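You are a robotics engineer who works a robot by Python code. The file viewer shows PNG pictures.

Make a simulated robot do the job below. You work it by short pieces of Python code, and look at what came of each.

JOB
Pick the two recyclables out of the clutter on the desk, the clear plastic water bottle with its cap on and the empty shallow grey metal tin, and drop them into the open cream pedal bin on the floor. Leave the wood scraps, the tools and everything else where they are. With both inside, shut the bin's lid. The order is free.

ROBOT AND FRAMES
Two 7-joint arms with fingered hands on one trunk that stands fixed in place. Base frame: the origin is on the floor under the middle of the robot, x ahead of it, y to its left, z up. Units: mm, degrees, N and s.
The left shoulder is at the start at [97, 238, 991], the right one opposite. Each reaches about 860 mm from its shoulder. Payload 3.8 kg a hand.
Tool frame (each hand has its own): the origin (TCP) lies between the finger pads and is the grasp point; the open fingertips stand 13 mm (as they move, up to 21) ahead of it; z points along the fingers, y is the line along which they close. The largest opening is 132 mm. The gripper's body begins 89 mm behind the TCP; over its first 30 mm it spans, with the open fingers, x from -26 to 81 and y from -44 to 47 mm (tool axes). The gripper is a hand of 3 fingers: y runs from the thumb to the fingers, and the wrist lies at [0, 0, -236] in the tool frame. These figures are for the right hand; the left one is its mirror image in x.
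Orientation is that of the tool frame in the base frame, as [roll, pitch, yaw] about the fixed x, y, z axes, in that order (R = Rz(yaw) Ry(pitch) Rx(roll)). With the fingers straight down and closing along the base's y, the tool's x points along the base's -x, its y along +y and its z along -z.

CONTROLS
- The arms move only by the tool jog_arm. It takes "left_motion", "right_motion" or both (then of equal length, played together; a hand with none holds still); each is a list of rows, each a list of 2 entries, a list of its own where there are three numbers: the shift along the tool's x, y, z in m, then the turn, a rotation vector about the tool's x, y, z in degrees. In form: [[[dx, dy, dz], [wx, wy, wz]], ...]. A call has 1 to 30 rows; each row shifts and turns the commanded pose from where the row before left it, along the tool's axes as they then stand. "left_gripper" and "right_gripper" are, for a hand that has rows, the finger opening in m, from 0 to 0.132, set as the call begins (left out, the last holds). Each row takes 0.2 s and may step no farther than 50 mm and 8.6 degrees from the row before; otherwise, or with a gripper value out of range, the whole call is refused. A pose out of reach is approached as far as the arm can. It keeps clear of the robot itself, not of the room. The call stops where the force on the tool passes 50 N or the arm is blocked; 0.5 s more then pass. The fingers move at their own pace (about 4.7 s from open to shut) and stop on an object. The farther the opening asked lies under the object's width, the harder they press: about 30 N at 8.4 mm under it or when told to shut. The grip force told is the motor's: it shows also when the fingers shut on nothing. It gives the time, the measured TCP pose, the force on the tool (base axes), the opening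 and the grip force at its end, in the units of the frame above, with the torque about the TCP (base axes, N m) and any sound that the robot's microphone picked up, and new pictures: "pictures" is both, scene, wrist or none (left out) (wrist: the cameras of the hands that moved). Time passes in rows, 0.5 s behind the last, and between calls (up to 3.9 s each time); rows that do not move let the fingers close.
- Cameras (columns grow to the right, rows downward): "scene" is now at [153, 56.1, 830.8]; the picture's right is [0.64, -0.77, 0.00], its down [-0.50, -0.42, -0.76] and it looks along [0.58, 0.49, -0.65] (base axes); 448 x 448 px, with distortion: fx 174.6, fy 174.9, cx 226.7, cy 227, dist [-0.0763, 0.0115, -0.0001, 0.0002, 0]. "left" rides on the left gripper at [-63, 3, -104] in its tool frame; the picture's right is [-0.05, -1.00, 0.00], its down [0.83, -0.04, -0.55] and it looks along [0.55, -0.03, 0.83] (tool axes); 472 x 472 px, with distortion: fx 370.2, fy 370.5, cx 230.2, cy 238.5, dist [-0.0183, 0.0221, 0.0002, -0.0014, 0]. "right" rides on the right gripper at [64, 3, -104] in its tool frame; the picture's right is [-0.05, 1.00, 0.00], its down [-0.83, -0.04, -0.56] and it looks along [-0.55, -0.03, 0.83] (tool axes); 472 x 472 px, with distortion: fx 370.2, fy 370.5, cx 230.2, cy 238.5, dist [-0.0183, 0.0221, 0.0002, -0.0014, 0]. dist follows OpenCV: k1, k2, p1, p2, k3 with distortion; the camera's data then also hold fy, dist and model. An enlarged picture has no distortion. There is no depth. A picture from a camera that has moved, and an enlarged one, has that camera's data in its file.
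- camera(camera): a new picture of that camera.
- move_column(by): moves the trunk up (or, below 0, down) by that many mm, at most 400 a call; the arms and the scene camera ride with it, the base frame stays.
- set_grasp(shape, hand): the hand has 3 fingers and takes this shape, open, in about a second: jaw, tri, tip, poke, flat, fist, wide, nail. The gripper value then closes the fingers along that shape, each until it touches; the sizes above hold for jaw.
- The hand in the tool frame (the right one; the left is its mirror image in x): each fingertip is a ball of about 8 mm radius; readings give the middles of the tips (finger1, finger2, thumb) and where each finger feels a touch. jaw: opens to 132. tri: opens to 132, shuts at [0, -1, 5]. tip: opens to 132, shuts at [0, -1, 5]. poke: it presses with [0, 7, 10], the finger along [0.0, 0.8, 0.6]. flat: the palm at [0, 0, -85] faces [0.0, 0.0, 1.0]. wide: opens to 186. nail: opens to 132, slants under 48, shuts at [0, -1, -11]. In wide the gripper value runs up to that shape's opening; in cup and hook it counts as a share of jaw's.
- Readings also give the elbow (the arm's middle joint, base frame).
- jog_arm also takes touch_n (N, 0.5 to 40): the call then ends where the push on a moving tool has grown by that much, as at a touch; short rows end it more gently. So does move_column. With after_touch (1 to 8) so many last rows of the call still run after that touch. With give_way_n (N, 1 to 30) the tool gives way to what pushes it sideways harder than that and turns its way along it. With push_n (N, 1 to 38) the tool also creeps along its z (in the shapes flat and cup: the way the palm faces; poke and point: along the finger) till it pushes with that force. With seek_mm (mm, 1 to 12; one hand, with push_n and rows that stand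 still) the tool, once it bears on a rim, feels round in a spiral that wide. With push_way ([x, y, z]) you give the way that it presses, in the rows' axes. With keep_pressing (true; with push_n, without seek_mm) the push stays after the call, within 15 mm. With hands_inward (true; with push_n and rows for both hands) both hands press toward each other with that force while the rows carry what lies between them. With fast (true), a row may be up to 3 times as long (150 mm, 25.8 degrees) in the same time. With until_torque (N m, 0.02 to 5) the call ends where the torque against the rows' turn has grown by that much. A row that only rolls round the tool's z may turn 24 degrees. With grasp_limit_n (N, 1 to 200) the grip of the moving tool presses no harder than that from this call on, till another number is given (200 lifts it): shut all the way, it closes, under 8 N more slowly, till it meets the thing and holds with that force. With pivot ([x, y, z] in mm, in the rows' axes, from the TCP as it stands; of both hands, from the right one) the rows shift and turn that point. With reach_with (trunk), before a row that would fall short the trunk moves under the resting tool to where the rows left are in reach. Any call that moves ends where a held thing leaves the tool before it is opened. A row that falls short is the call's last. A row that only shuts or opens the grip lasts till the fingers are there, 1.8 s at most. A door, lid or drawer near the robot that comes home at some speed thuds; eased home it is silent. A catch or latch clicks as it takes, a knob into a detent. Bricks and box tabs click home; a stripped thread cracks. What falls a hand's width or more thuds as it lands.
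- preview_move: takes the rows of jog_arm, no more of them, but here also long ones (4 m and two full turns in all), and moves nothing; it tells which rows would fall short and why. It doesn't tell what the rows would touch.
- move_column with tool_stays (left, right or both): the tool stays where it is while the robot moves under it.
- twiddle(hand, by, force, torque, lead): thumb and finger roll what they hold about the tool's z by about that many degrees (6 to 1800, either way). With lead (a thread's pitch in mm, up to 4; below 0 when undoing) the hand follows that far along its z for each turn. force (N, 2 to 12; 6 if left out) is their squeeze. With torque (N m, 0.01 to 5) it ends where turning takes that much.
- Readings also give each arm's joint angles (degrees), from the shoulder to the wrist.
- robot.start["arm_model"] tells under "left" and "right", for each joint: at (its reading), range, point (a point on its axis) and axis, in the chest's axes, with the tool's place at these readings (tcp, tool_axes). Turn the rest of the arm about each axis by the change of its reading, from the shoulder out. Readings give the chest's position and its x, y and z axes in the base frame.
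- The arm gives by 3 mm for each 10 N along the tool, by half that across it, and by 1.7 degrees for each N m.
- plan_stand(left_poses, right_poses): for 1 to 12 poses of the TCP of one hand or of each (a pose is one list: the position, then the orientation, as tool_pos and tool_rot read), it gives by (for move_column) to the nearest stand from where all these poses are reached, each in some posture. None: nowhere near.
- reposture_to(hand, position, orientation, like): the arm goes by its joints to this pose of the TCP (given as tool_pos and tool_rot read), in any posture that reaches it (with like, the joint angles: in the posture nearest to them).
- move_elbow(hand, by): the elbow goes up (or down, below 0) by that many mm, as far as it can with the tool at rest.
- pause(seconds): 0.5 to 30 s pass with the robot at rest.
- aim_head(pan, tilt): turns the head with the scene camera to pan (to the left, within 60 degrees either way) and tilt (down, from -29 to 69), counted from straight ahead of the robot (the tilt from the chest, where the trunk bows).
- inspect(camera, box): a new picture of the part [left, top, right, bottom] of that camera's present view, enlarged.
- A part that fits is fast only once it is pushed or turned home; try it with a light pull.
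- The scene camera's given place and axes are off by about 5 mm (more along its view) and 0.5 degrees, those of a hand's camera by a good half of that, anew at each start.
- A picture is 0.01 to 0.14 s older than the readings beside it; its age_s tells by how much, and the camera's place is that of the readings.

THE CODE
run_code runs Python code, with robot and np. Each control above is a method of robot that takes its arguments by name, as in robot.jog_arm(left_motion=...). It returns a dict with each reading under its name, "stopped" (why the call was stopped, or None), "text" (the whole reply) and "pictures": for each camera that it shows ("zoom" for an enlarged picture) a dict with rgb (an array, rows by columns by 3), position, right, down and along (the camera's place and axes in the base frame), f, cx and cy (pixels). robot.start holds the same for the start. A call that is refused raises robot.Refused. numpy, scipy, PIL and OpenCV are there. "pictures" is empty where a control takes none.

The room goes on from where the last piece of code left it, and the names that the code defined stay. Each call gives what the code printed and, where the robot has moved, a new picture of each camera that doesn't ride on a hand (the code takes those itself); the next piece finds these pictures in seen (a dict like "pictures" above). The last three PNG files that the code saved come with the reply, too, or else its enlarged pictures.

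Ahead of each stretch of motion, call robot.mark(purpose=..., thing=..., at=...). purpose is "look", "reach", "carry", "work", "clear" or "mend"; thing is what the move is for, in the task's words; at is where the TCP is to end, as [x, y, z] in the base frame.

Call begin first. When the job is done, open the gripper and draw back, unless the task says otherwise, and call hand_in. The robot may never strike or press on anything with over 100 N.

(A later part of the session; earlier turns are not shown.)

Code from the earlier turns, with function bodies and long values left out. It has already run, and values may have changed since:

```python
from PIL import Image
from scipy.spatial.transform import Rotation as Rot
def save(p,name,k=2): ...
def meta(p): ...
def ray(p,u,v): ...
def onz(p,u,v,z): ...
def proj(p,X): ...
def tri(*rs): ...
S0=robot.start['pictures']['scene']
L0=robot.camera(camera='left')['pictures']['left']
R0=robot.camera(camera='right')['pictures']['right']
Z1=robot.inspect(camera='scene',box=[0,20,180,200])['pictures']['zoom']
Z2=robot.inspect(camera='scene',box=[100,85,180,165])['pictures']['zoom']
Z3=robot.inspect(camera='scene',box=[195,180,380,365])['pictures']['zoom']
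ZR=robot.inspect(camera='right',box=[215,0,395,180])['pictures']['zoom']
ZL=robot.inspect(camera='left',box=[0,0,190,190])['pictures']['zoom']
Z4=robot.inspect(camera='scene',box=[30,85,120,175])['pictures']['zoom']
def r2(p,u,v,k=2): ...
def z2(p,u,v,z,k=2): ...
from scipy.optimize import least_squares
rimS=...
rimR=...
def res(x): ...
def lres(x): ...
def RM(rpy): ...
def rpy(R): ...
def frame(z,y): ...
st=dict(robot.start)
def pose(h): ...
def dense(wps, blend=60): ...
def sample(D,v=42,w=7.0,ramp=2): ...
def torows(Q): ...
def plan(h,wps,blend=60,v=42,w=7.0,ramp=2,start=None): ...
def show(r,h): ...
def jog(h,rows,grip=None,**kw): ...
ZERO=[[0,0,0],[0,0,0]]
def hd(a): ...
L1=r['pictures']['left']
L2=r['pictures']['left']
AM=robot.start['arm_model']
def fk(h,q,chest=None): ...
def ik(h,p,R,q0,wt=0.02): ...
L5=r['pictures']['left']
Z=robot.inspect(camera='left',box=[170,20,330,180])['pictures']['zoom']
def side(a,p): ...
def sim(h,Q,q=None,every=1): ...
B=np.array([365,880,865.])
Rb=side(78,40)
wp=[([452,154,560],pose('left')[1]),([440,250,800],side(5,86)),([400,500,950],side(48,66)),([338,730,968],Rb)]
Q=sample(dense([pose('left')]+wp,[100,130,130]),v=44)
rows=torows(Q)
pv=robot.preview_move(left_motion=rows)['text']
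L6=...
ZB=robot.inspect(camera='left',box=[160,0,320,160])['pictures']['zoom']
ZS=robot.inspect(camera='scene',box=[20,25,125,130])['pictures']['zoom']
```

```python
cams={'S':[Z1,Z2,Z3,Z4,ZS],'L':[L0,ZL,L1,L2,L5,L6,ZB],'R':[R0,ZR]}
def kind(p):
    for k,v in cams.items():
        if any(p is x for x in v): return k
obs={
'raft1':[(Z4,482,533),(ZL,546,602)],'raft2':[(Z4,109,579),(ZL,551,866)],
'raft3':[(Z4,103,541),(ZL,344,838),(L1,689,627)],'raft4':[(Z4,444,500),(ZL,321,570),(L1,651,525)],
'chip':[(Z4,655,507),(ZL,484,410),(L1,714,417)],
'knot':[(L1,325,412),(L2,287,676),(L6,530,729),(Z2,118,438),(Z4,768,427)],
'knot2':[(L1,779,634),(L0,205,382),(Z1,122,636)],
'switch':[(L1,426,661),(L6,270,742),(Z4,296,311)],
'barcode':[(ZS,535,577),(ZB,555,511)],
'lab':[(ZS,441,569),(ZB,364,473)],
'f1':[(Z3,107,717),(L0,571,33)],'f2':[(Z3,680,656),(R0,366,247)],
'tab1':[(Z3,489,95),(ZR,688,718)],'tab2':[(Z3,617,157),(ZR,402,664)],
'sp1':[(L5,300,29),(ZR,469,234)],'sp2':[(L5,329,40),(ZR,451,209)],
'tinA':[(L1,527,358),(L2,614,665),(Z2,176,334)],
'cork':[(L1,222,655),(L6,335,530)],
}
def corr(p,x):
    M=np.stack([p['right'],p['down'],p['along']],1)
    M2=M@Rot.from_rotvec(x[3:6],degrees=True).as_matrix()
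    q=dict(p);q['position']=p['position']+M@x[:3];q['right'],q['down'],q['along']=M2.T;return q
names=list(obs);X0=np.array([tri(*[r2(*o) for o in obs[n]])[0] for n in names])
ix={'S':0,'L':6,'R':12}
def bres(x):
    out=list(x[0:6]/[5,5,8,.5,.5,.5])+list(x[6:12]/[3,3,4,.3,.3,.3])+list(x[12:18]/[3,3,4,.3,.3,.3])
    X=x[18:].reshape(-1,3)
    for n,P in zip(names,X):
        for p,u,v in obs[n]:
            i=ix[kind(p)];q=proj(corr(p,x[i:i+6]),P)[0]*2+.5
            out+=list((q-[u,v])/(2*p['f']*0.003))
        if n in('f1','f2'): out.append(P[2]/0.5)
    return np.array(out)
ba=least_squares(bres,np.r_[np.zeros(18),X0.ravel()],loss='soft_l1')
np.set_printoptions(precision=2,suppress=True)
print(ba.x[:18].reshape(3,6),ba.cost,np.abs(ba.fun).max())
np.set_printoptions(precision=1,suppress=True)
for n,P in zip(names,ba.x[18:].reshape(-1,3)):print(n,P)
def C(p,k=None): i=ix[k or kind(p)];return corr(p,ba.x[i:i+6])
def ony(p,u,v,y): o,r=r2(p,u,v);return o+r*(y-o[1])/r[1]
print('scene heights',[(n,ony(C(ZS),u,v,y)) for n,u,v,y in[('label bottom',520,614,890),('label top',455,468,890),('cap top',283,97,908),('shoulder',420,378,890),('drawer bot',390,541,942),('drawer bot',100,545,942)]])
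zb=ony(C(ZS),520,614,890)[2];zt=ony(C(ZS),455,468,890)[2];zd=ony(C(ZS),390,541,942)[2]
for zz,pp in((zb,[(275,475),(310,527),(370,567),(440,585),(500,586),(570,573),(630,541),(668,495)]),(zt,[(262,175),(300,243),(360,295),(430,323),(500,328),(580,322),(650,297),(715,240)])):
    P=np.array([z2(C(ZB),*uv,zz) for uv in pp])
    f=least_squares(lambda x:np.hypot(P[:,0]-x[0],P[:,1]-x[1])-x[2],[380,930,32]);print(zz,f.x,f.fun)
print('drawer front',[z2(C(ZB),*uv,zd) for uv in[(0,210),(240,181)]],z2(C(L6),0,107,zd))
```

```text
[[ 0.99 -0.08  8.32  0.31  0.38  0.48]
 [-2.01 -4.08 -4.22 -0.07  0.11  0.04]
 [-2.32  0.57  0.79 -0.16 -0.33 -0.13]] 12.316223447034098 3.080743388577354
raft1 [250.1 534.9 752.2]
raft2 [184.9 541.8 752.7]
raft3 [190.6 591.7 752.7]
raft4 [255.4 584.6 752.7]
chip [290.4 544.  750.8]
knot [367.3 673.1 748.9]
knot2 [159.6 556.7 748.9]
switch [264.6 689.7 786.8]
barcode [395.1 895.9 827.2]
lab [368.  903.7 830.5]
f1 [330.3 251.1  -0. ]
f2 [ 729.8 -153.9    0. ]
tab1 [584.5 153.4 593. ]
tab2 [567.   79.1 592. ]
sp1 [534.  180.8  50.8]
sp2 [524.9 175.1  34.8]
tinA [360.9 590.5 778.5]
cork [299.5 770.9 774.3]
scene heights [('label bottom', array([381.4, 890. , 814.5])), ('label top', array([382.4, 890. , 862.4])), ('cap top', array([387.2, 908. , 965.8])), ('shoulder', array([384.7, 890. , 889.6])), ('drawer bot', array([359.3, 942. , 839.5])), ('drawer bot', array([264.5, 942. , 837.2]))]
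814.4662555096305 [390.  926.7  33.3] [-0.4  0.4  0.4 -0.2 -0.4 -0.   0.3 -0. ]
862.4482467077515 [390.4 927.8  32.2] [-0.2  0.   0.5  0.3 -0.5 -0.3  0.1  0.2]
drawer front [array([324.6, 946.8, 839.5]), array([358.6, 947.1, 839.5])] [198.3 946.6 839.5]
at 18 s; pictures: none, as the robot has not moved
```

```python
Rb=side(102,28);Bc=np.array([390,924,853.])
G=Bc-Rb.apply([0,0,5]);pre=G-hd(102)*55+[0,0,12]
Q=sample(dense([pose('left'),(pre-Rb.apply([0,0,45]),side(99,29.5)),(pre,Rb)],[30]),v=36,w=6)
sim('left',Q+[(G,Rb)])
rows=torows(Q);pv=robot.preview_move(left_motion=torows(Q+[(G,Rb),(G+[0,-10,50],Rb)]))['text'];print(len(rows),pv,G,pre)
if pv.startswith('every'):
    robot.mark(purpose='reach',thing='clear plastic water bottle',at=[float(round(x)) for x in G])
    r=jog('left',rows,grip=0.094,pictures='wrist')
    L7=r['pictures']['left'];save(L7,'l1.png')
    Z=robot.inspect(camera='scene',box=[0,0,150,150])['pictures']['zoom'];save(Z,'z1.png')
```

```text
[339.9 733.4 967.9] [  89.2  142.7  -69.5  111.4 -111.5   68.6   -3.1] 0.0 elb [  11.5  498.8 1163.8]
[345.  740.2 962.2] [  88.3  140.7  -69.6  110.  -113.3   69.4   -0.9] 0.0 elb [  21.9  503.7 1161.2]
[355.2 753.7 950.7] [  86.6  136.5  -69.9  106.8 -116.5   71.2    3. ] 0.0 elb [  43.2  513.1 1154. ]
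[370.5 773.9 933.5] [  84.7  129.8  -70.1  101.  -120.8   74.2    7.6] 0.0 elb [  75.6  525.9 1138.7]
[385.8 794.2 916.4] [  83.3  122.8  -70.    93.8 -124.7   77.1   10.8] 0.0 elb [ 108.3  535.9 1118.1]
[400.5 814.8 899.1] [  82.6  115.4  -70.1   84.9 -128.3   79.6   12.6] 0.0 elb [ 141.3  542.2 1093.3]
[406.6 839.4 882.2] [  82.   109.5  -70.9   75.6 -130.8   79.2   12.9] 0.0 elb [ 166.8  543.9 1071.2]
[404.2 857.  872.2] [  81.2  106.9  -71.7   70.  -131.3   77.4   12.7] 0.0 elb [ 177.3  543.9 1060.5]
[402.4 865.9 867.3] [  80.8  105.7  -72.1   67.3 -131.4   76.2   12.4] 0.0 elb [ 182.   543.7 1055.4]
[390.9 919.7 855.3] [  78.7  100.7  -73.2   50.8 -128.9   65.9    5.4] 0.0 elb [ 200.1  541.9 1032.9]
8 every row is in reach
left fingertips at the last pose, as now bent (base frame): [[327.0, 906.0, 912.0], [329.0, 895.0, 890.0], [453.0, 926.0, 902.0]] [390.9 919.7 855.3] [402.4 865.9 867.3]
t: 19.9
left_tool_pos: [402.6, 865.4, 865.3]
left_tool_rot: [179.6, 61.7, -78.4]
left_force: [-0.1, 0.4, 0.3]
left_torque: [0.01, 0.02, 0.02]
left_grip_width: 93.0
left_gripper_force: 0.1
left_shape: jaw
left_fingertips: [[-12.6, 54.3, 5.1], [11.8, 54.8, 5.1], [-0.2, -56.9, 3.7]]
left_joint angles: [77.4, 105.9, -68.6, 67.9, -131.3, 76.7, 12.4]
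left_elbow: [181.2, 542.9, 1051.6]
left joints allow a turn about the tool's z of: [180.0, -160.0]
trunk travel left (down, up): [-298.0, 183.0]
chest position: [54.7, -0.4, 1001.1]
chest axes: [[0.8424, 0.0, -0.5388], [0.0, 1.0, 0.0], [0.5388, 0.0, 0.8424]]
head pan, tilt: [39.9, 40.5]
at 20 s; pictures: scene, l1.png, z1.png
```

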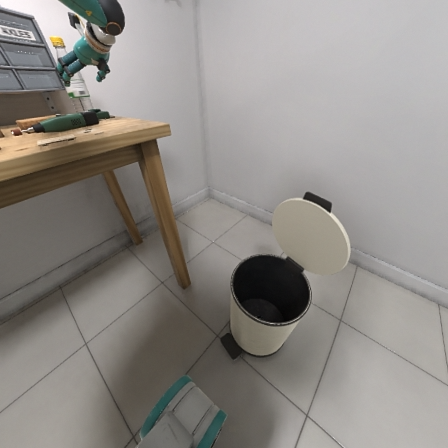

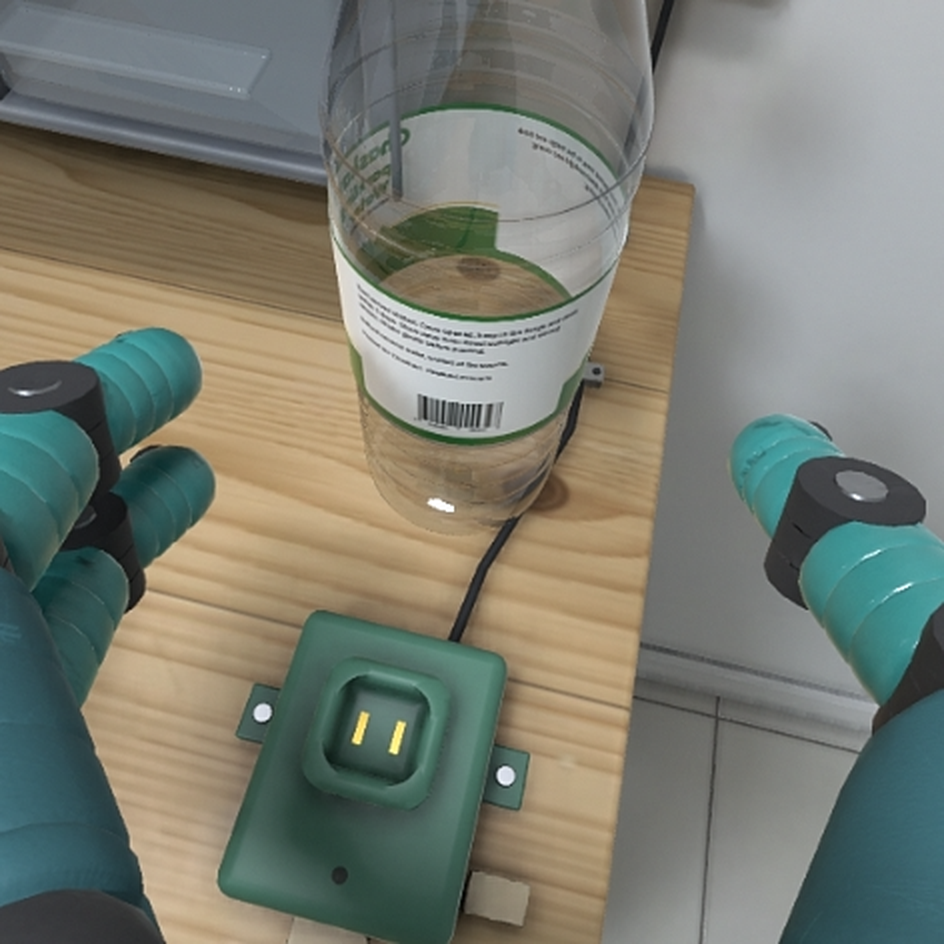

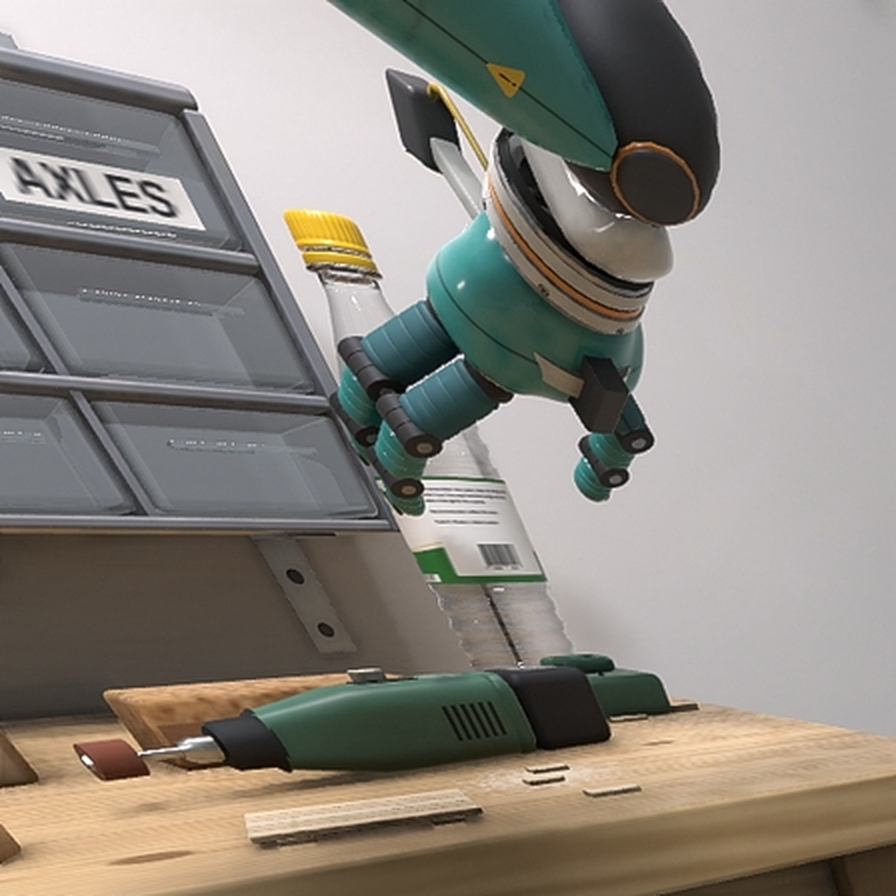

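```python
ring=[(334,225),(345,258),(375,287),(420,306),(470,314),(520,312),(570,299),(605,273),(626,235),(622,180),(590,142),(545,117),(490,104),(440,105),(395,120),(360,147)]
for nm,p in(('nom',L7),('cal',C(L7,'L'))):
  for zz in(860,863):
    P=np.array([z2(p,*uv,zz) for uv in ring])
    f=least_squares(lambda x:np.hypot(P[:,0]-x[0],P[:,1]-x[1])-x[2],[380,930,32]);print(nm,zz,f.x,np.abs(f.fun).max())
  print('drawer',z2(p,0,122,839),z2(p,325,185,839),z2(p,400,198,839))
  pp,RR=pose('left');T=pp+RR.apply(np.array(st['left_fingertips']));print('tips px',proj(p,T)*2+.5)
print(tri(r2(L7,460,413),r2(ZB,555,511)))
```

```text
nom 860 [392.3 927.6  32. ] 1.168959997991763
nom 863 [392.9 924.2  31.1] 1.1374517032331646
drawer [261.  943.9 839. ] [349.1 945.3 839. ] [368.6 946.1 839. ]
tips px [[129.2 340.6]
 [152.8 467.4]
 [788.3 443. ]]
cal 860 [389.1 934.6  33.5] 1.2337183959830398
cal 863 [389.7 931.3  32.6] 1.2020433105130586
drawer [253.  950.7 839. ] [344.4 952.1 839. ] [364.7 952.9 839. ]
tips px [[150.8 369. ]
 [171.5 489.1]
 [787.3 465.8]]
(array([396.7, 897.8, 819.2]), [1.9, 1.9])
at 20 s; pictures: none, as the robot has not moved
```

```python
Bc=np.array([389.5,931,852.]);G=Bc-Rb.apply([0,0,5])
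rows=plan('left',[(G,Rb)],v=24)
pv=robot.preview_move(left_motion=rows)['text'];print(len(rows),pv,G)
if pv.startswith('every'):
    robot.mark(purpose='reach',thing='clear plastic water bottle',at=[float(round(x)) for x in G])
    r=jog('left',rows,pictures='wrist')
    L8=r['pictures']['left'];save(L8,'l1.png')
    Z=robot.inspect(camera='scene',box=[10,10,130,130])['pictures']['zoom'];save(Z,'z1.png')
```

```text
5 every row is in reach
left fingertips at the last pose, as now bent (base frame): [[335.0, 925.0, 863.0], [337.0, 914.0, 842.0], [444.0, 942.0, 853.0]] [390.4 926.7 854.3]
t: 21.3
left_tool_pos: [390.5, 925.7, 855.1]
left_tool_rot: [180.0, 62.3, -78.0]
left_force: [-0.4, -0.5, -0.1]
left_torque: [0.01, -0.01, 0.01]
left_grip_width: 93.0
left_gripper_force: 0.1
left_shape: jaw
left_fingertips: [[-12.6, 54.3, 5.1], [11.8, 54.8, 5.1], [-0.2, -56.9, 3.7]]
left_joint angles: [75.4, 99.8, -68.9, 48.8, -129.9, 65.6, 4.2]
left_elbow: [200.6, 543.7, 1026.9]
left joints allow a turn about the tool's z of: [180.0, -170.0]
trunk travel left (down, up): [-298.0, 183.0]
chest position: [54.7, -0.4, 1001.1]
chest axes: [[0.8424, 0.0, -0.5388], [0.0, 1.0, 0.0], [0.5388, 0.0, 0.8424]]
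head pan, tilt: [39.9, 40.5]
at 21 s; pictures: scene, l1.png, z1.png
```

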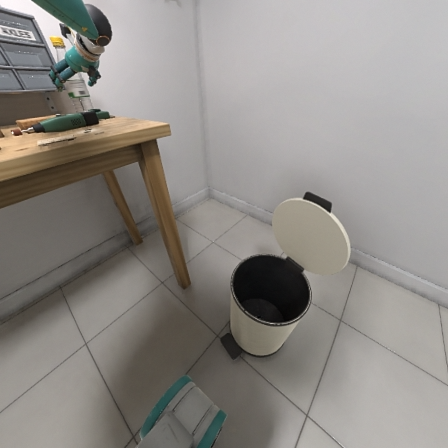

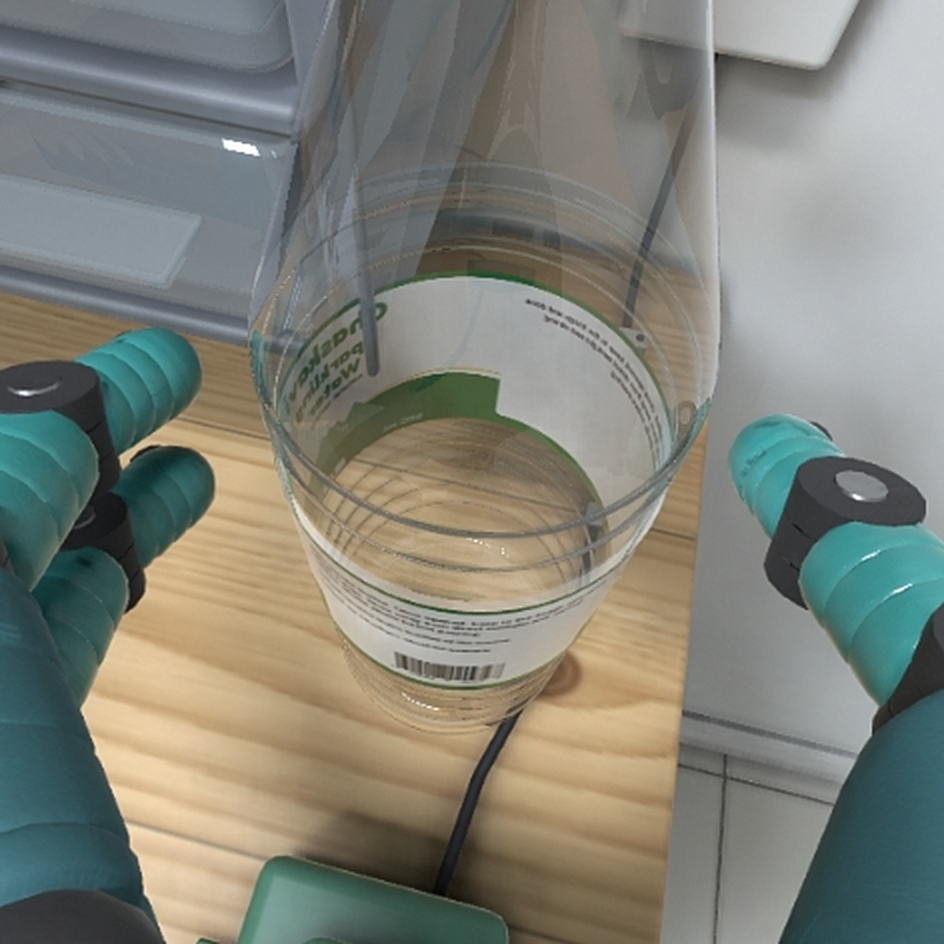

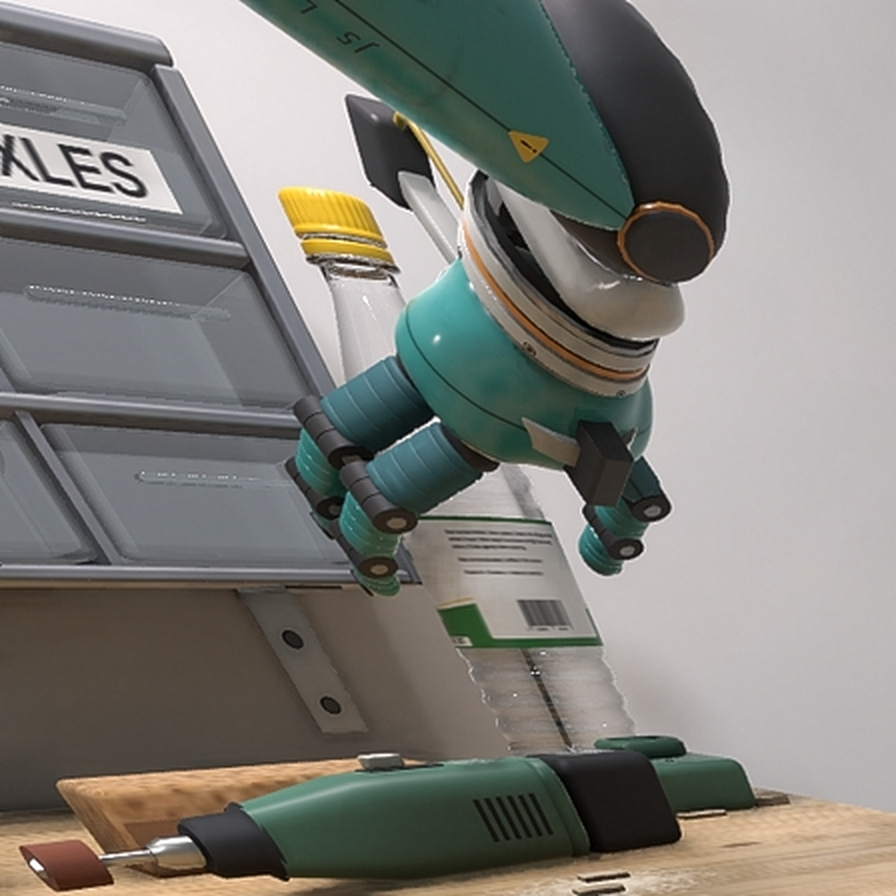

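```python
r=jog('left',[ZERO],grip=0.0,grasp_limit_n=9,pictures='wrist')
L9=r['pictures']['left'];save(L9,'l1.png')
# bin with the corrected cameras
def res(x):
    out=[]
    for p,pts in((C(Z3),rimS),(C(ZR),rimR)):
        for u,v in pts:
            X=z2(p,u,v,x[2]); out.append(np.hypot(X[0]-x[0],X[1]-x[1])-x[3])
    return out
f=least_squares(res,[470,140,360,110]);print('rim',f.x,np.abs(f.fun).max())
g=least_squares(lambda x:[np.hypot(*(z2(C(L5),u,v,x[0])[:2]-f.x[:2]))-f.x[3] for u,v in[(180,938),(720,938),(780,922)]],[350]);print(g.x,g.fun)
print('knee',tri(r2(C(L0),740,256),r2(C(S0,'S'),620,1185,3)))
```

```text
t: 23.5
left_tool_pos: [390.7, 925.6, 855.1]
left_tool_rot: [180.0, 62.3, -78.0]
left_force: [0.5, 0.9, 0.1]
left_mean force: [0.18, 0.09, 0.08]
left_torque: [0.0, -0.03, 0.02]
left_grip_width: 56.1
left_gripper_force: 8.9
left_shape: jaw
left_fingertips: [[-12.6, 34.1, 4.6], [11.4, 35.0, 4.3], [-0.1, -40.3, 4.3]]
left_touch: [[-10.2, 27.6, 4.2], [11.1, 28.7, 5.8], [0.1, -33.0, 2.1]]
left_joint angles: [75.4, 99.9, -68.9, 48.9, -129.9, 65.6, 4.3]
left_elbow: [200.6, 543.7, 1026.9]
left joints allow a turn about the tool's z of: [180.0, -170.0]
trunk travel left (down, up): [-298.0, 183.0]
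chest position: [54.7, -0.4, 1001.0]
chest axes: [[0.8424, 0.0, -0.5389], [0.0, 1.0, 0.0], [0.5389, 0.0, 0.8424]]
head pan, tilt: [39.9, 40.5]
rim [472.6 141.4 346.7 120.4] 3.1015761306764915
[344.6] [-0.3  0.4 -0.1]
knee (array([159.1, 105.1, 412.9]), [2.2, 2.2])
at 24 s; pictures: scene, l1.png
```

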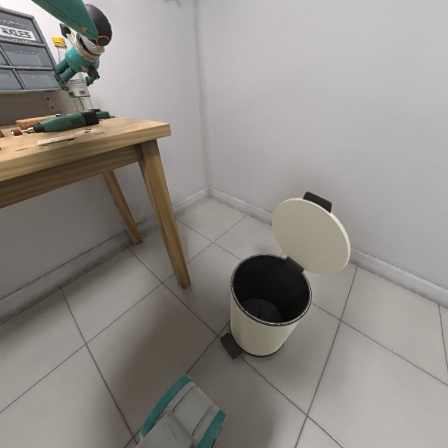

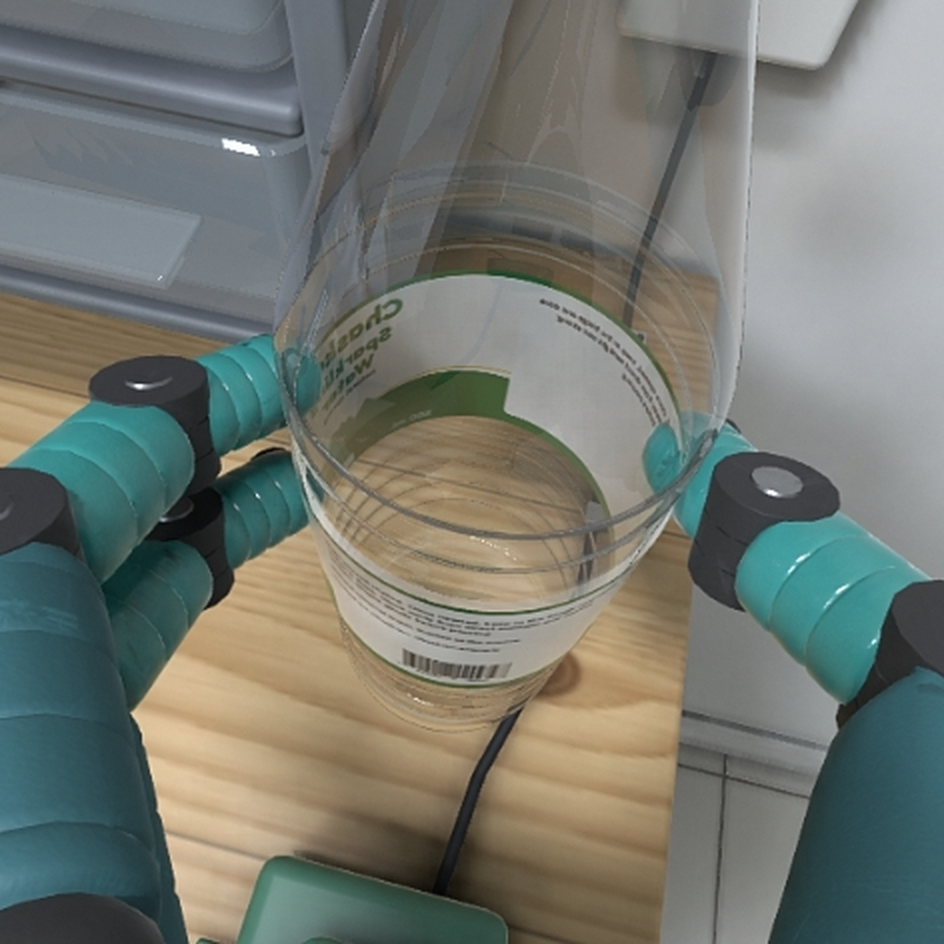

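```python
p0,Rg=pose('left')
wp=[([394,912,935],Rg),([425,700,940],side(75,32)),([470,420,925],side(35,42)),([472,150,680],side(0,48)),([470,142,345],side(0,48))]
Q=sample(dense([pose('left')]+wp,[25,100,110,140]),v=45)
sim('left',Q)
bl=Rg.inv().apply(np.array([390,931,749])-p0);tl=Rg.inv().apply(np.array([392,931,967])-p0)
for p,R in Q: print('base',p+R.apply(bl),'top',p+R.apply(tl))
rows=torows(Q);print(len(rows),robot.preview_move(left_motion=rows[:30])['text'])
```

```text
[390.7 925.6 855.1] [  75.6   99.4  -68.8   48.2 -130.    65.4    3.9] 0.0 elb [ 202.7  541.7 1026.2]
[391.3 923.1 869.7] [  76.8  100.7  -68.2   49.5 -130.3   66.9    2.7] 0.0 elb [ 199.4  542.  1033.3]
[392.5 918.1 899. ] [  79.5  102.8  -66.7   51.4 -131.1   69.8    0. ] 0.0 elb [ 193.7  542.1 1045.4]
[396.2 896.7 934.3] [  81.5  108.   -64.6   60.  -131.3   74.2   -1.1] 0.0 elb [ 174.   542.9 1068.1]
[402.7 852.7 936.4] [  80.8  115.3  -65.8   76.6 -129.1   75.3    4.1] 0.0 elb [ 142.5  541.6 1094.6]
[409.1 808.6 937.4] [  81.2  120.6  -66.    89.5 -128.2   75.8    7.4] 0.0 elb [ 119.7  537.3 1113.1]
[415.6 764.5 938.2] [  82.1  124.5  -65.4  100.1 -127.7   76.1    9.4] 0.0 elb [ 102.1  532.6 1126.2]
[422.2 720.4 938.3] [  83.2  127.3  -64.4  109.2 -127.1   76.4   10.4] 0.0 elb [  88.8  528.4 1134.9]
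[429.  676.4 937.6] [  84.4  129.2  -63.   117.  -126.3   76.6   10.6] 0.0 elb [  79.5  525.4 1140.2]
[435.9 632.4 936.2] [  85.7  130.1  -61.2  123.7 -125.    76.8   10.1] 0.0 elb [  74.2  523.9 1142.4]
[442.9 588.4 934. ] [  87.   130.   -59.   129.3 -123.4   77.2    9.1] 0.0 elb [  73.4  524.1 1142. ]
[450.  544.5 931.7] [  88.4  128.8  -56.5  134.  -121.5   77.9    7.9] 0.0 elb [  77.6  526.  1138.8]
[456.8 500.6 928.1] [  89.6  126.4  -53.8  137.9 -119.7   79.     6.8] 0.0 elb [  87.8  529.5 1132.8]
[462.5 457.4 918.9] [  90.4  122.7  -51.8  141.5 -119.1   80.4    6.8] 0.0 elb [ 105.2  533.9 1123.5]
[466.8 416.  903.2] [  75.8  119.7  -36.9  144.  -118.8   79.4    9.3] 0.1 elb [ 127.2  531.7 1124.5]
[469.4 377.3 881.4] [  30.4  107.5   11.2  144.  -122.1   87.5    7.2] 0.1 elb [ 161.8  543.3 1072.9]
[470.6 342.  854.2] [  -5.   117.9   37.9  144.  -126.1   78.7   16.3] 0.1 elb [ 184.1  519.6 1113.8]
[470.8 309.  824.3] [ -27.7  123.2   54.3  144.  -132.7   77.7   21.3] 0.1 elb [ 216.6  504.7 1109.8]
[471.1 276.  794.3] [ -32.9  131.    53.6  143.6 -138.2   75.5   27.7] 0.0 elb [ 251.9  479.4 1112.4]
[471.3 243.2 764.1] [ -38.3  138.8   53.6  142.  -143.4   74.2   33. ] 0.0 elb [ 286.1  451.  1106. ]
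[471.5 213.4 731. ] [ -43.9  146.2   53.7  139.2 -148.7   73.5   37.1] 0.0 elb [ 316.   422.2 1090.1]
[471.6 188.4 694.2] [ -66.   147.    70.8  134.8 -156.1   77.6   28.5] 2.2 elb [ 320.5  433.7 1020.3]
[471.6 169.  654.1] [ -66.   147.    65.6  132.  -161.    69.1   29.5] 27.6 elb [ 319.5  435.  1018.2]
[471.5 155.7 611.6] [ -66.   147.    61.5  128.8 -164.    61.4   30.3] 54.6 elb [ 318.7  436.2 1016.7]
[471.3 148.4 567.7] [ -66.   147.    59.   125.4 -164.    54.6   29.8] 83.9 elb [ 318.1  437.  1015.8]
[471.1 146.3 523.2] [ -66.   147.    56.4  122.3 -164.    48.9   29.8] 114.4 elb [ 317.5  437.8 1014.9]
[470.8 145.2 478.7] [ -66.   147.    54.1  119.6 -164.    43.9   29.9] 146.6 elb [ 316.9  438.5 1014.2]
[470.5 144.1 434.1] [ -66.   147.    51.9  117.2 -164.    39.6   30. ] 180.4 elb [ 316.4  439.2 1013.5]
[470.3 143.1 389.6] [ -66.   147.    50.   115.3 -164.    36.    30.1] 215.6 elb [ 315.9  439.9 1013. ]
[470.1 142.4 359.9] [ -66.   147.    48.8  114.2 -164.    33.8   30.2] 239.7 elb [ 315.6  440.3 1012.6]
[470. 142. 345.] [ -66.   147.    48.2  113.6 -164.    32.9   30.2] 252.0 elb [ 315.4  440.5 1012.5]
base [390. 931. 749.] top [392. 931. 967.]
base [390.6 928.5 763.6] top [392.6 928.5 981.6]
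base [391.8 923.5 792.9] top [ 393.8  923.5 1010.9]
base [395.7 901.5 828.2] top [ 397.7  902.6 1046.2]
base [402.5 855.9 830.2] top [ 404.9  860.2 1048.2]
base [409.1 810.1 831.2] top [ 412.2  817.6 1049.1]
base [415.5 764.3 832. ] top [ 419.8  775.  1049.7]
base [421.5 718.4 832.1] top [ 428.1  732.5 1049.6]
base [427.1 672.3 831.5] top [ 437.1  689.9 1048.6]
base [432.2 626.4 830.2] top [ 446.8  647.3 1046.7]
base [436.9 580.5 828.3] top [ 457.2  604.4 1044. ]
base [441.3 535.  826.2] top [ 467.8  561.2 1041. ]
base [445.3 489.9 823.1] top [ 478.2  517.7 1036.8]
base [448.2 446.  814.2] top [ 487.5  474.1 1026.8]
base [449.6 404.5 799. ] top [ 495.   431.7 1010.5]
base [449.7 366.4 777.5] top [500.6 391.4 988. ]
base [448.6 332.1 750.7] top [504.2 354.2 960.3]
base [446.9 300.4 721.1] top [506.6 319.  929.9]
base [445.3 268.8 691.5] top [508.9 283.7 899.5]
base [443.8 237.6 661.7] top [510.9 248.4 868.8]
base [442.5 209.4 628.9] top [512.5 216.3 835.3]
base [441.5 185.7 592.4] top [513.7 189.3 798. ]
base [440.7 167.4 552.5] top [514.4 168.3 757.7]
base [440.1 154.8 510.2] top [514.8 153.9 715. ]
base [439.6 147.9 466.3] top [514.8 146.1 670.9]
base [439.3 145.8 421.8] top [514.6 143.9 626.4]
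base [439.1 144.8 377.3] top [514.3 142.8 581.9]
base [438.8 143.7 332.7] top [514.1 141.7 537.3]
base [438.5 142.6 288.2] top [513.8 140.7 492.8]
base [438.4 141.9 258.5] top [513.6 140.  463.1]
base [438.3 141.6 243.6] top [513.5 139.6 448.2]
30 left hand would fall short: row 22, 23, 24, 25, 26, 27, 28, 29, 30 (row 22: joint 1, 2 at its end (1 is at the shoulder); short by 47.0 mm and 2.0 degrees; another posture of the arm reaches the last pose; with reach_with the robot looks for a place from which the rows are in reach)
left fingertips at the last pose, as now bent (base frame): [[484.0, 177.0, 349.0], [466.0, 178.0, 333.0], [475.0, 103.0, 342.0]]
at 24 s; pictures: scene
```

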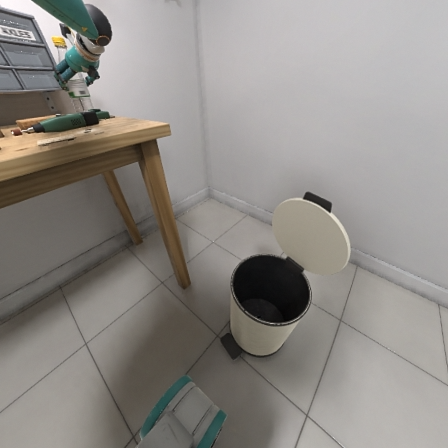

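```python
def margin(h,Q,q=None):
    lo,hi=np.array(AM[h]['range']).T;q=np.array(st[h+'_joint angles']) if q is None else q
    m=np.ones(7)*999;emax=0;dmin=999;dq=0;j6=999
    for p,R in Q:
        q1,e=ik(h,p,R,q);dq=max(dq,np.abs(q1-q).max());q=q1;P,_=fk(h,q);m=np.minimum(m,np.minimum(q-lo,hi-q));emax=max(emax,e);j6=min(j6,abs(q[5]))
        dmin=min(dmin,np.hypot(max(0,496-P[3][1]),max(0,P[3][2]-750)))
    return m,round(emax,1),round(dmin),round(dq),round(j6),q
for a,pt in[(0,55),(-25,55),(25,50),(25,58),(45,50)]:
    wp=[([394,912,935],Rg),([435,700,935],side(85,33)),([505,420,915],side(50,46)),([478,152,690],side(a,pt)),([474,142,345],side(a,pt))]
    Q=sample(dense([pose('left')]+wp,[25,100,110,140]),v=46,w=7.5)
    print(a,pt,len(Q)-1,margin('left',Q));print('   ',robot.preview_move(left_motion=torows(Q)[:30])['text'].split('\n')[0])
```

```text
0 55 30 (array([ 50.8,  27.6,   0. ,   1.6,   0. ,  13.7, 102.7]), np.float64(12.3), 130, 49, 49, array([  96.3,   16.1, -147. ,   75. , -164. ,   49.2,   66.6]))
    left hand would fall short: row 27 (row 27: joint 3, 5 at its end (1 is at the shoulder); short by 46.0 mm and 1.0 degrees; another posture of the arm reaches the last pose; with reach_with the robot looks for a place from which the rows are in reach)
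-25 55 31 (array([76.5, 24.3, 78.2,  0. ,  0. , 15.1, 53.2]), np.float64(7.3), 57, 32, 38, array([  28.7,    1.3,    1.7,   75.8, -164. ,   38.4, -118.8]))
    left hand would fall short: row 27, 28, 29, 30 (row 27: joint 5 at its end (1 is at the shoulder); short by 22.0 mm and 0.0 degrees; another posture of the arm reaches the last pose; with reach_with the robot looks for a place from which the rows are in reach)
25 50 30 (array([ 75.4,  27.6,  31.6,   4.6,   0. ,   2.7, 118.5]), np.float64(0.0), 147, 14, 65, array([  80.2,   21.4, -115.4,   67.6, -164. ,   67.2,   53.5]))
    every row is in reach
25 58 30 (array([ 75.1,  27.6,  46.1,   6.5,   0. ,   6.3, 132.6]), np.float64(0.0), 138, 14, 63, array([  75.4,   27.4, -100.9,   70.8, -164. ,   63.3,   39.4]))
    every row is in reach
45 50 30 (array([ 67.5,  27.6,  47.2,   8.5,   5. ,   0. , 119. ]), np.float64(0.0), 203, 14, 65, array([  74.9,   15.9,  -99.8,   55.8, -159. ,   74.3,   51.7]))
    every row is in reach
at 24 s; pictures: scene
```

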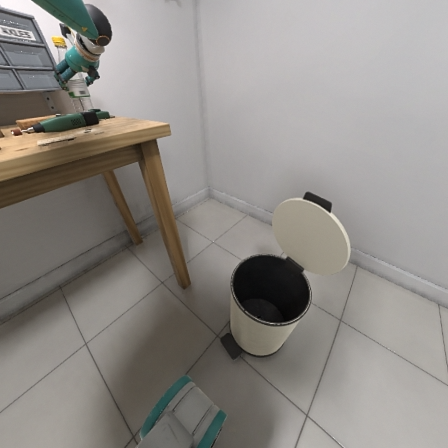

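```python
best=[]
for a1,p1,y1 in[(20,54,175),(30,56,175),(35,54,200)]:
  for a,pt in[(45,54),(55,56)]:
    wp=[([394,912,935],Rg),([435,700,935],side(85,33)),([505,430,912],side(55,47)),([482,y1,690],side(a1,p1)),([476,146,500],side((a*2+a1)/3,pt)),([476,146,340],side(a,pt))]
    Q=sample(dense([pose('left')]+wp,[25,100,110,120,60]),v=46,w=7.5)
    m=margin('left',Q);pv=robot.preview_move(left_motion=torows(Q)[:30])['text'].split('\n')[0]
    print(a1,p1,y1,a,pt,len(Q)-1,m,pv);best.append((m[0].min(),Q,pv))
```

```text
20 54 175 45 54 30 (array([ 75.7,  27.8,  57.8,   5.5,   0. ,   9.1, 127.7]), np.float64(0.0), 142, 14, 65, array([  70.6,   18.6,  -89.2,   57.4, -164. ,   72.6,   44.3])) every row is in reach
20 54 175 55 56 30 (array([ 75.7,  27.8,  67. ,   5.5,   0.6,   9.1, 128.3]), np.float64(0.0), 144, 14, 65, array([  68.8,   15.6,  -79.9,   51.9, -163.4,   74.6,   43.7])) every row is in reach
30 56 175 45 54 30 (array([ 75.4,  27.8,  57.8,   8.1,   0. ,   5.3, 127.7]), np.float64(0.0), 152, 14, 65, array([  70.6,   18.6,  -89.2,   57.4, -164. ,   72.6,   44.3])) every row is in reach
30 56 175 55 56 30 (array([ 75.4,  27.8,  64.5,   8.1,   2.8,   5.3, 126.8]), np.float64(0.0), 154, 14, 65, array([  69.9,   15.8,  -82.5,   51.9, -161.2,   74.2,   45.1])) every row is in reach
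35 54 200 45 54 29 (array([ 75.6,  27.8,  57.8,   8.3,   0. ,   4.6, 127.7]), np.float64(0.0), 149, 15, 65, array([  70.6,   18.6,  -89.2,   57.4, -164. ,   72.6,   44.3])) every row is in reach
35 54 200 55 56 29 (array([ 75.6,  27.8,  64.3,   8.3,   3. ,   4.5, 126.6]), np.float64(0.0), 151, 15, 65, array([  70. ,   15.8,  -82.7,   51.9, -161. ,   74.1,   45.2])) every row is in reach
at 24 s; pictures: scene
```

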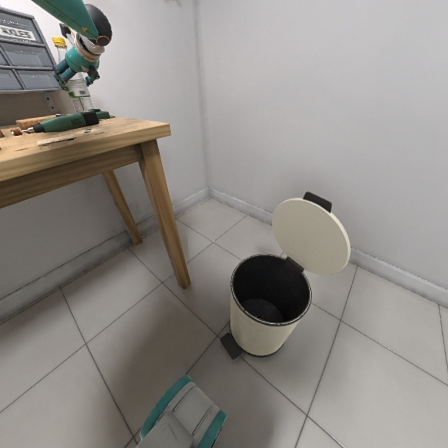

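```python
wp=[([394,912,935],Rg),([435,700,935],side(85,33)),([505,430,912],side(55,47)),([482,190,690],side(37,55)),([476,147,500],side(42,55))]
Q=sample(dense([pose('left')]+wp,[25,100,110,120]),v=43,w=7)
Q2=Q+[(np.array([477,147,420.]),side(45,55)),(np.array([477,147,340.]),side(48,55))]
pv=robot.preview_move(left_motion=torows(Q2))['text'];print(len(Q),margin('left',Q2),pv)
if pv.startswith('every'):
    robot.mark(purpose='carry',thing='clear plastic water bottle',at=[477,147,340])
    r=jog('left',torows(Q),pictures='wrist')
    L10=r['pictures']['left'];save(L10,'l1.png')
    Z=robot.inspect(camera='scene',box=[190,150,400,360])['pictures']['zoom'];save(Z,'z1.png')
    Rr=robot.camera(camera='right')['pictures']['right'];save(Rr,'r0.png')
```

```text
28 (array([ 75.3,  27.8,  61.1,   9.1,   0.4,   3.3, 128.5]), np.float64(0.0), 153, 25, 65, array([  69.8,   18.1,  -85.9,   56. , -163.6,   73. ,   43.5])) every row is in reach
left fingertips at the last pose, as now bent (base frame): [[462.0, 180.0, 343.0], [448.0, 166.0, 329.0], [510.0, 123.0, 337.0]]
t: 29.4
left_tool_pos: [477.8, 149.4, 501.4]
left_tool_rot: [-179.9, 35.2, -138.2]
left_force: [1.2, -1.0, -0.1]
left_torque: [0.02, -0.04, 0.01]
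left_grip_width: 55.6
left_gripper_force: 9.1
left_shape: jaw
left_fingertips: [[-12.0, 33.2, 5.5], [12.1, 33.9, 5.4], [-0.1, -40.3, 4.3]]
left_touch: [[-11.0, 28.2, 4.1], [10.9, 28.0, 6.6], [-0.2, -32.6, 2.2]]
left_joint angles: [85.9, 37.6, -93.3, 99.6, -151.0, 92.6, 48.9]
left_elbow: [362.9, 323.4, 828.6]
left joints allow a turn about the tool's z of: [250.0, -130.0]
trunk travel left (down, up): [-298.0, 183.0]
chest position: [54.8, -0.4, 1000.9]
chest axes: [[0.8423, 0.0, -0.539], [0.0, 1.0, 0.0], [0.539, 0.0, 0.8423]]
head pan, tilt: [39.9, 40.5]
at 29 s; pictures: scene, l1.png, z1.png, r0.png
```

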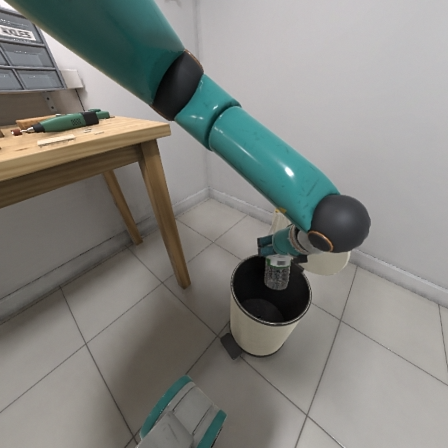

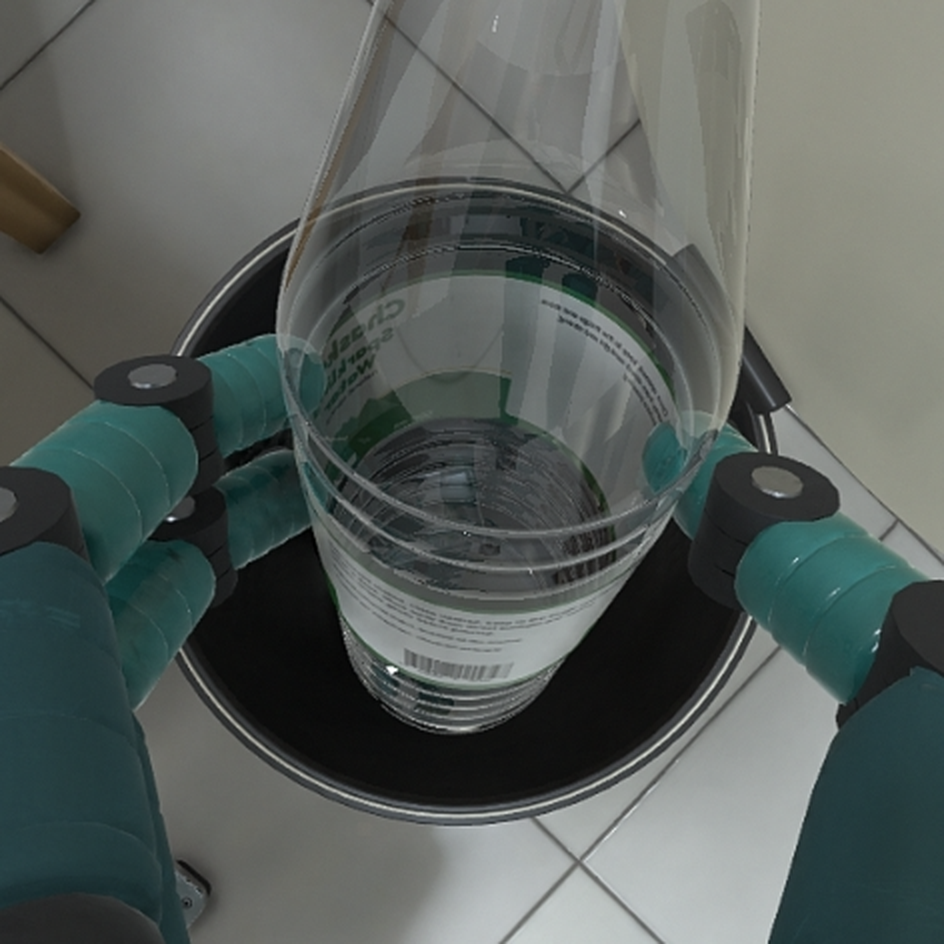

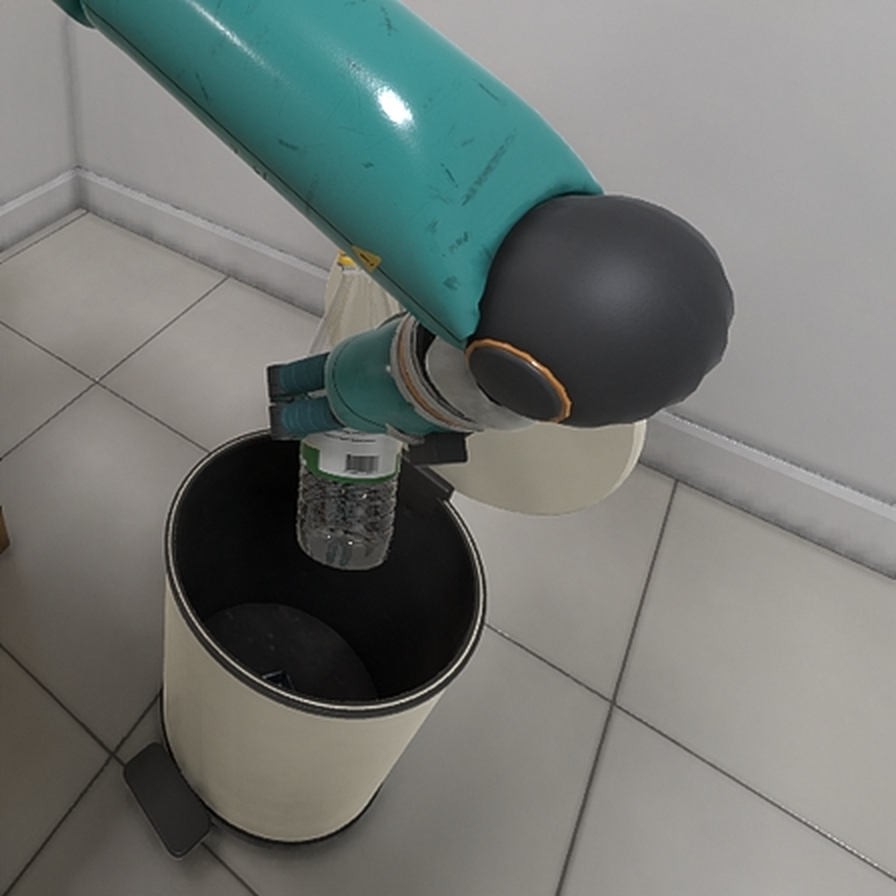

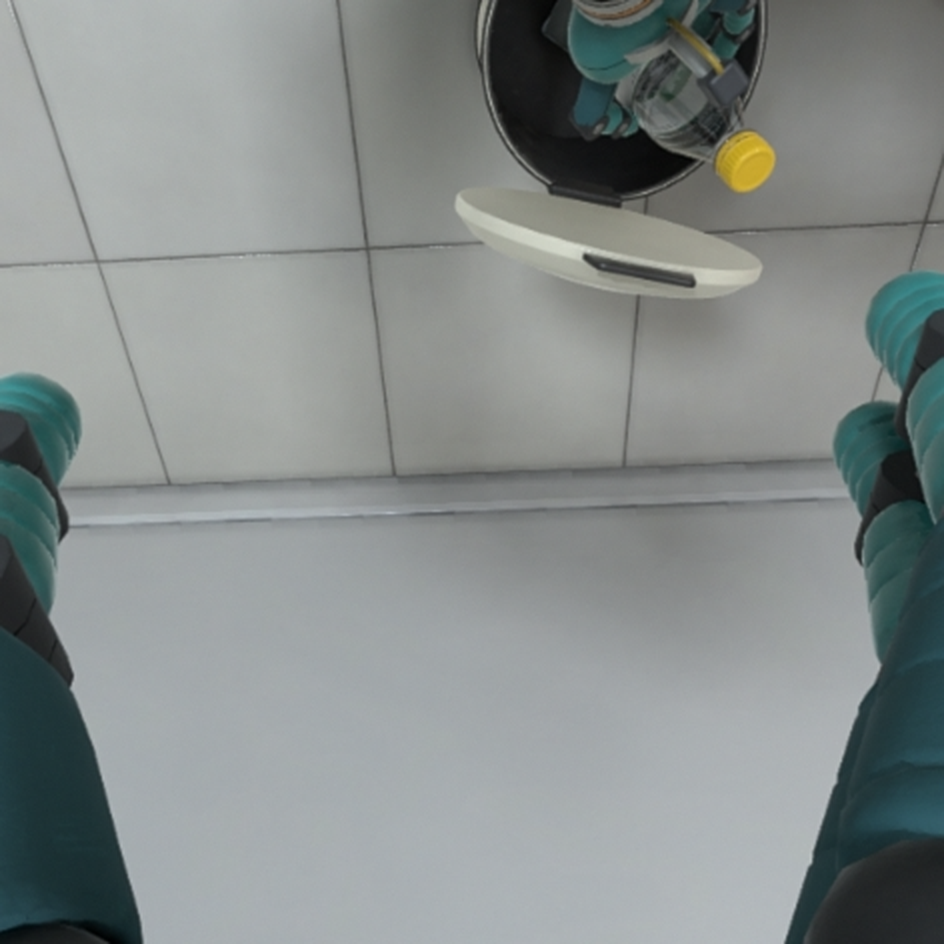

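```python
rimL=[(185,340),(230,280),(290,232),(400,190),(490,185),(560,200),(770,440),(750,630),(690,722),(600,785),(470,816),(350,797),(250,742),(190,668)]
for zz in (344,347,350):
    P=np.array([z2(C(L10,'L'),*uv,zz) for uv in rimL])
    f=least_squares(lambda x:np.hypot(P[:,0]-x[0],P[:,1]-x[1])-x[2],[470,140,120]);print(zz,f.x,np.abs(f.fun).max())
rows=plan('left',[([475,146,342],side(47,55))],v=38)
pv=robot.preview_move(left_motion=rows)['text'];print(len(rows),pv)
if pv.startswith('every') and np.hypot(f.x[0]-472,f.x[1]-142)<12:
    robot.mark(purpose='carry',thing='clear plastic water bottle',at=[475,146,342])
    r=jog('left',rows,pictures='wrist')
    L11=r['pictures']['left'];save(L11,'l1.png')
    Z=robot.inspect(camera='right',box=[215,0,395,180])['pictures']['zoom'];save(Z,'z1.png')
```

```text
344 [477.  142.4 121.2] 0.8922620042979332
347 [476.9 142.4 119.9] 0.882772304917367
350 [476.8 142.5 118.6] 0.87328260705155
7 every row is in reach
left fingertips at the last pose, as now bent (base frame): [[459.0, 176.0, 343.0], [445.0, 162.0, 330.0], [505.0, 119.0, 337.0]]
t: 31.3
left_tool_pos: [475.7, 145.6, 341.5]
left_tool_rot: [179.8, 34.9, -133.1]
left_force: [-0.5, -0.2, 0.0]
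left_torque: [-0.03, 0.0, 0.02]
left_grip_width: 55.6
left_gripper_force: 9.4
left_shape: jaw
left_fingertips: [[-12.0, 33.2, 5.5], [12.1, 33.9, 5.4], [-0.1, -40.3, 4.3]]
left_touch: [[-11.1, 27.6, 3.9], [10.6, 27.8, 6.8], [-0.4, -33.9, 1.7]]
left_joint angles: [80.5, 17.2, -107.7, 57.8, -147.2, 68.8, 55.2]
left_elbow: [328.3, 232.1, 763.2]
left joints allow a turn about the tool's z of: [240.0, -130.0]
trunk travel left (down, up): [-298.0, 183.0]
chest position: [55.2, -0.4, 999.8]
chest axes: [[0.8418, 0.0, -0.5397], [0.0, 1.0, 0.0], [0.5397, 0.0, 0.8418]]
head pan, tilt: [39.9, 40.5]
at 31 s; pictures: scene, l1.png, z1.png
```

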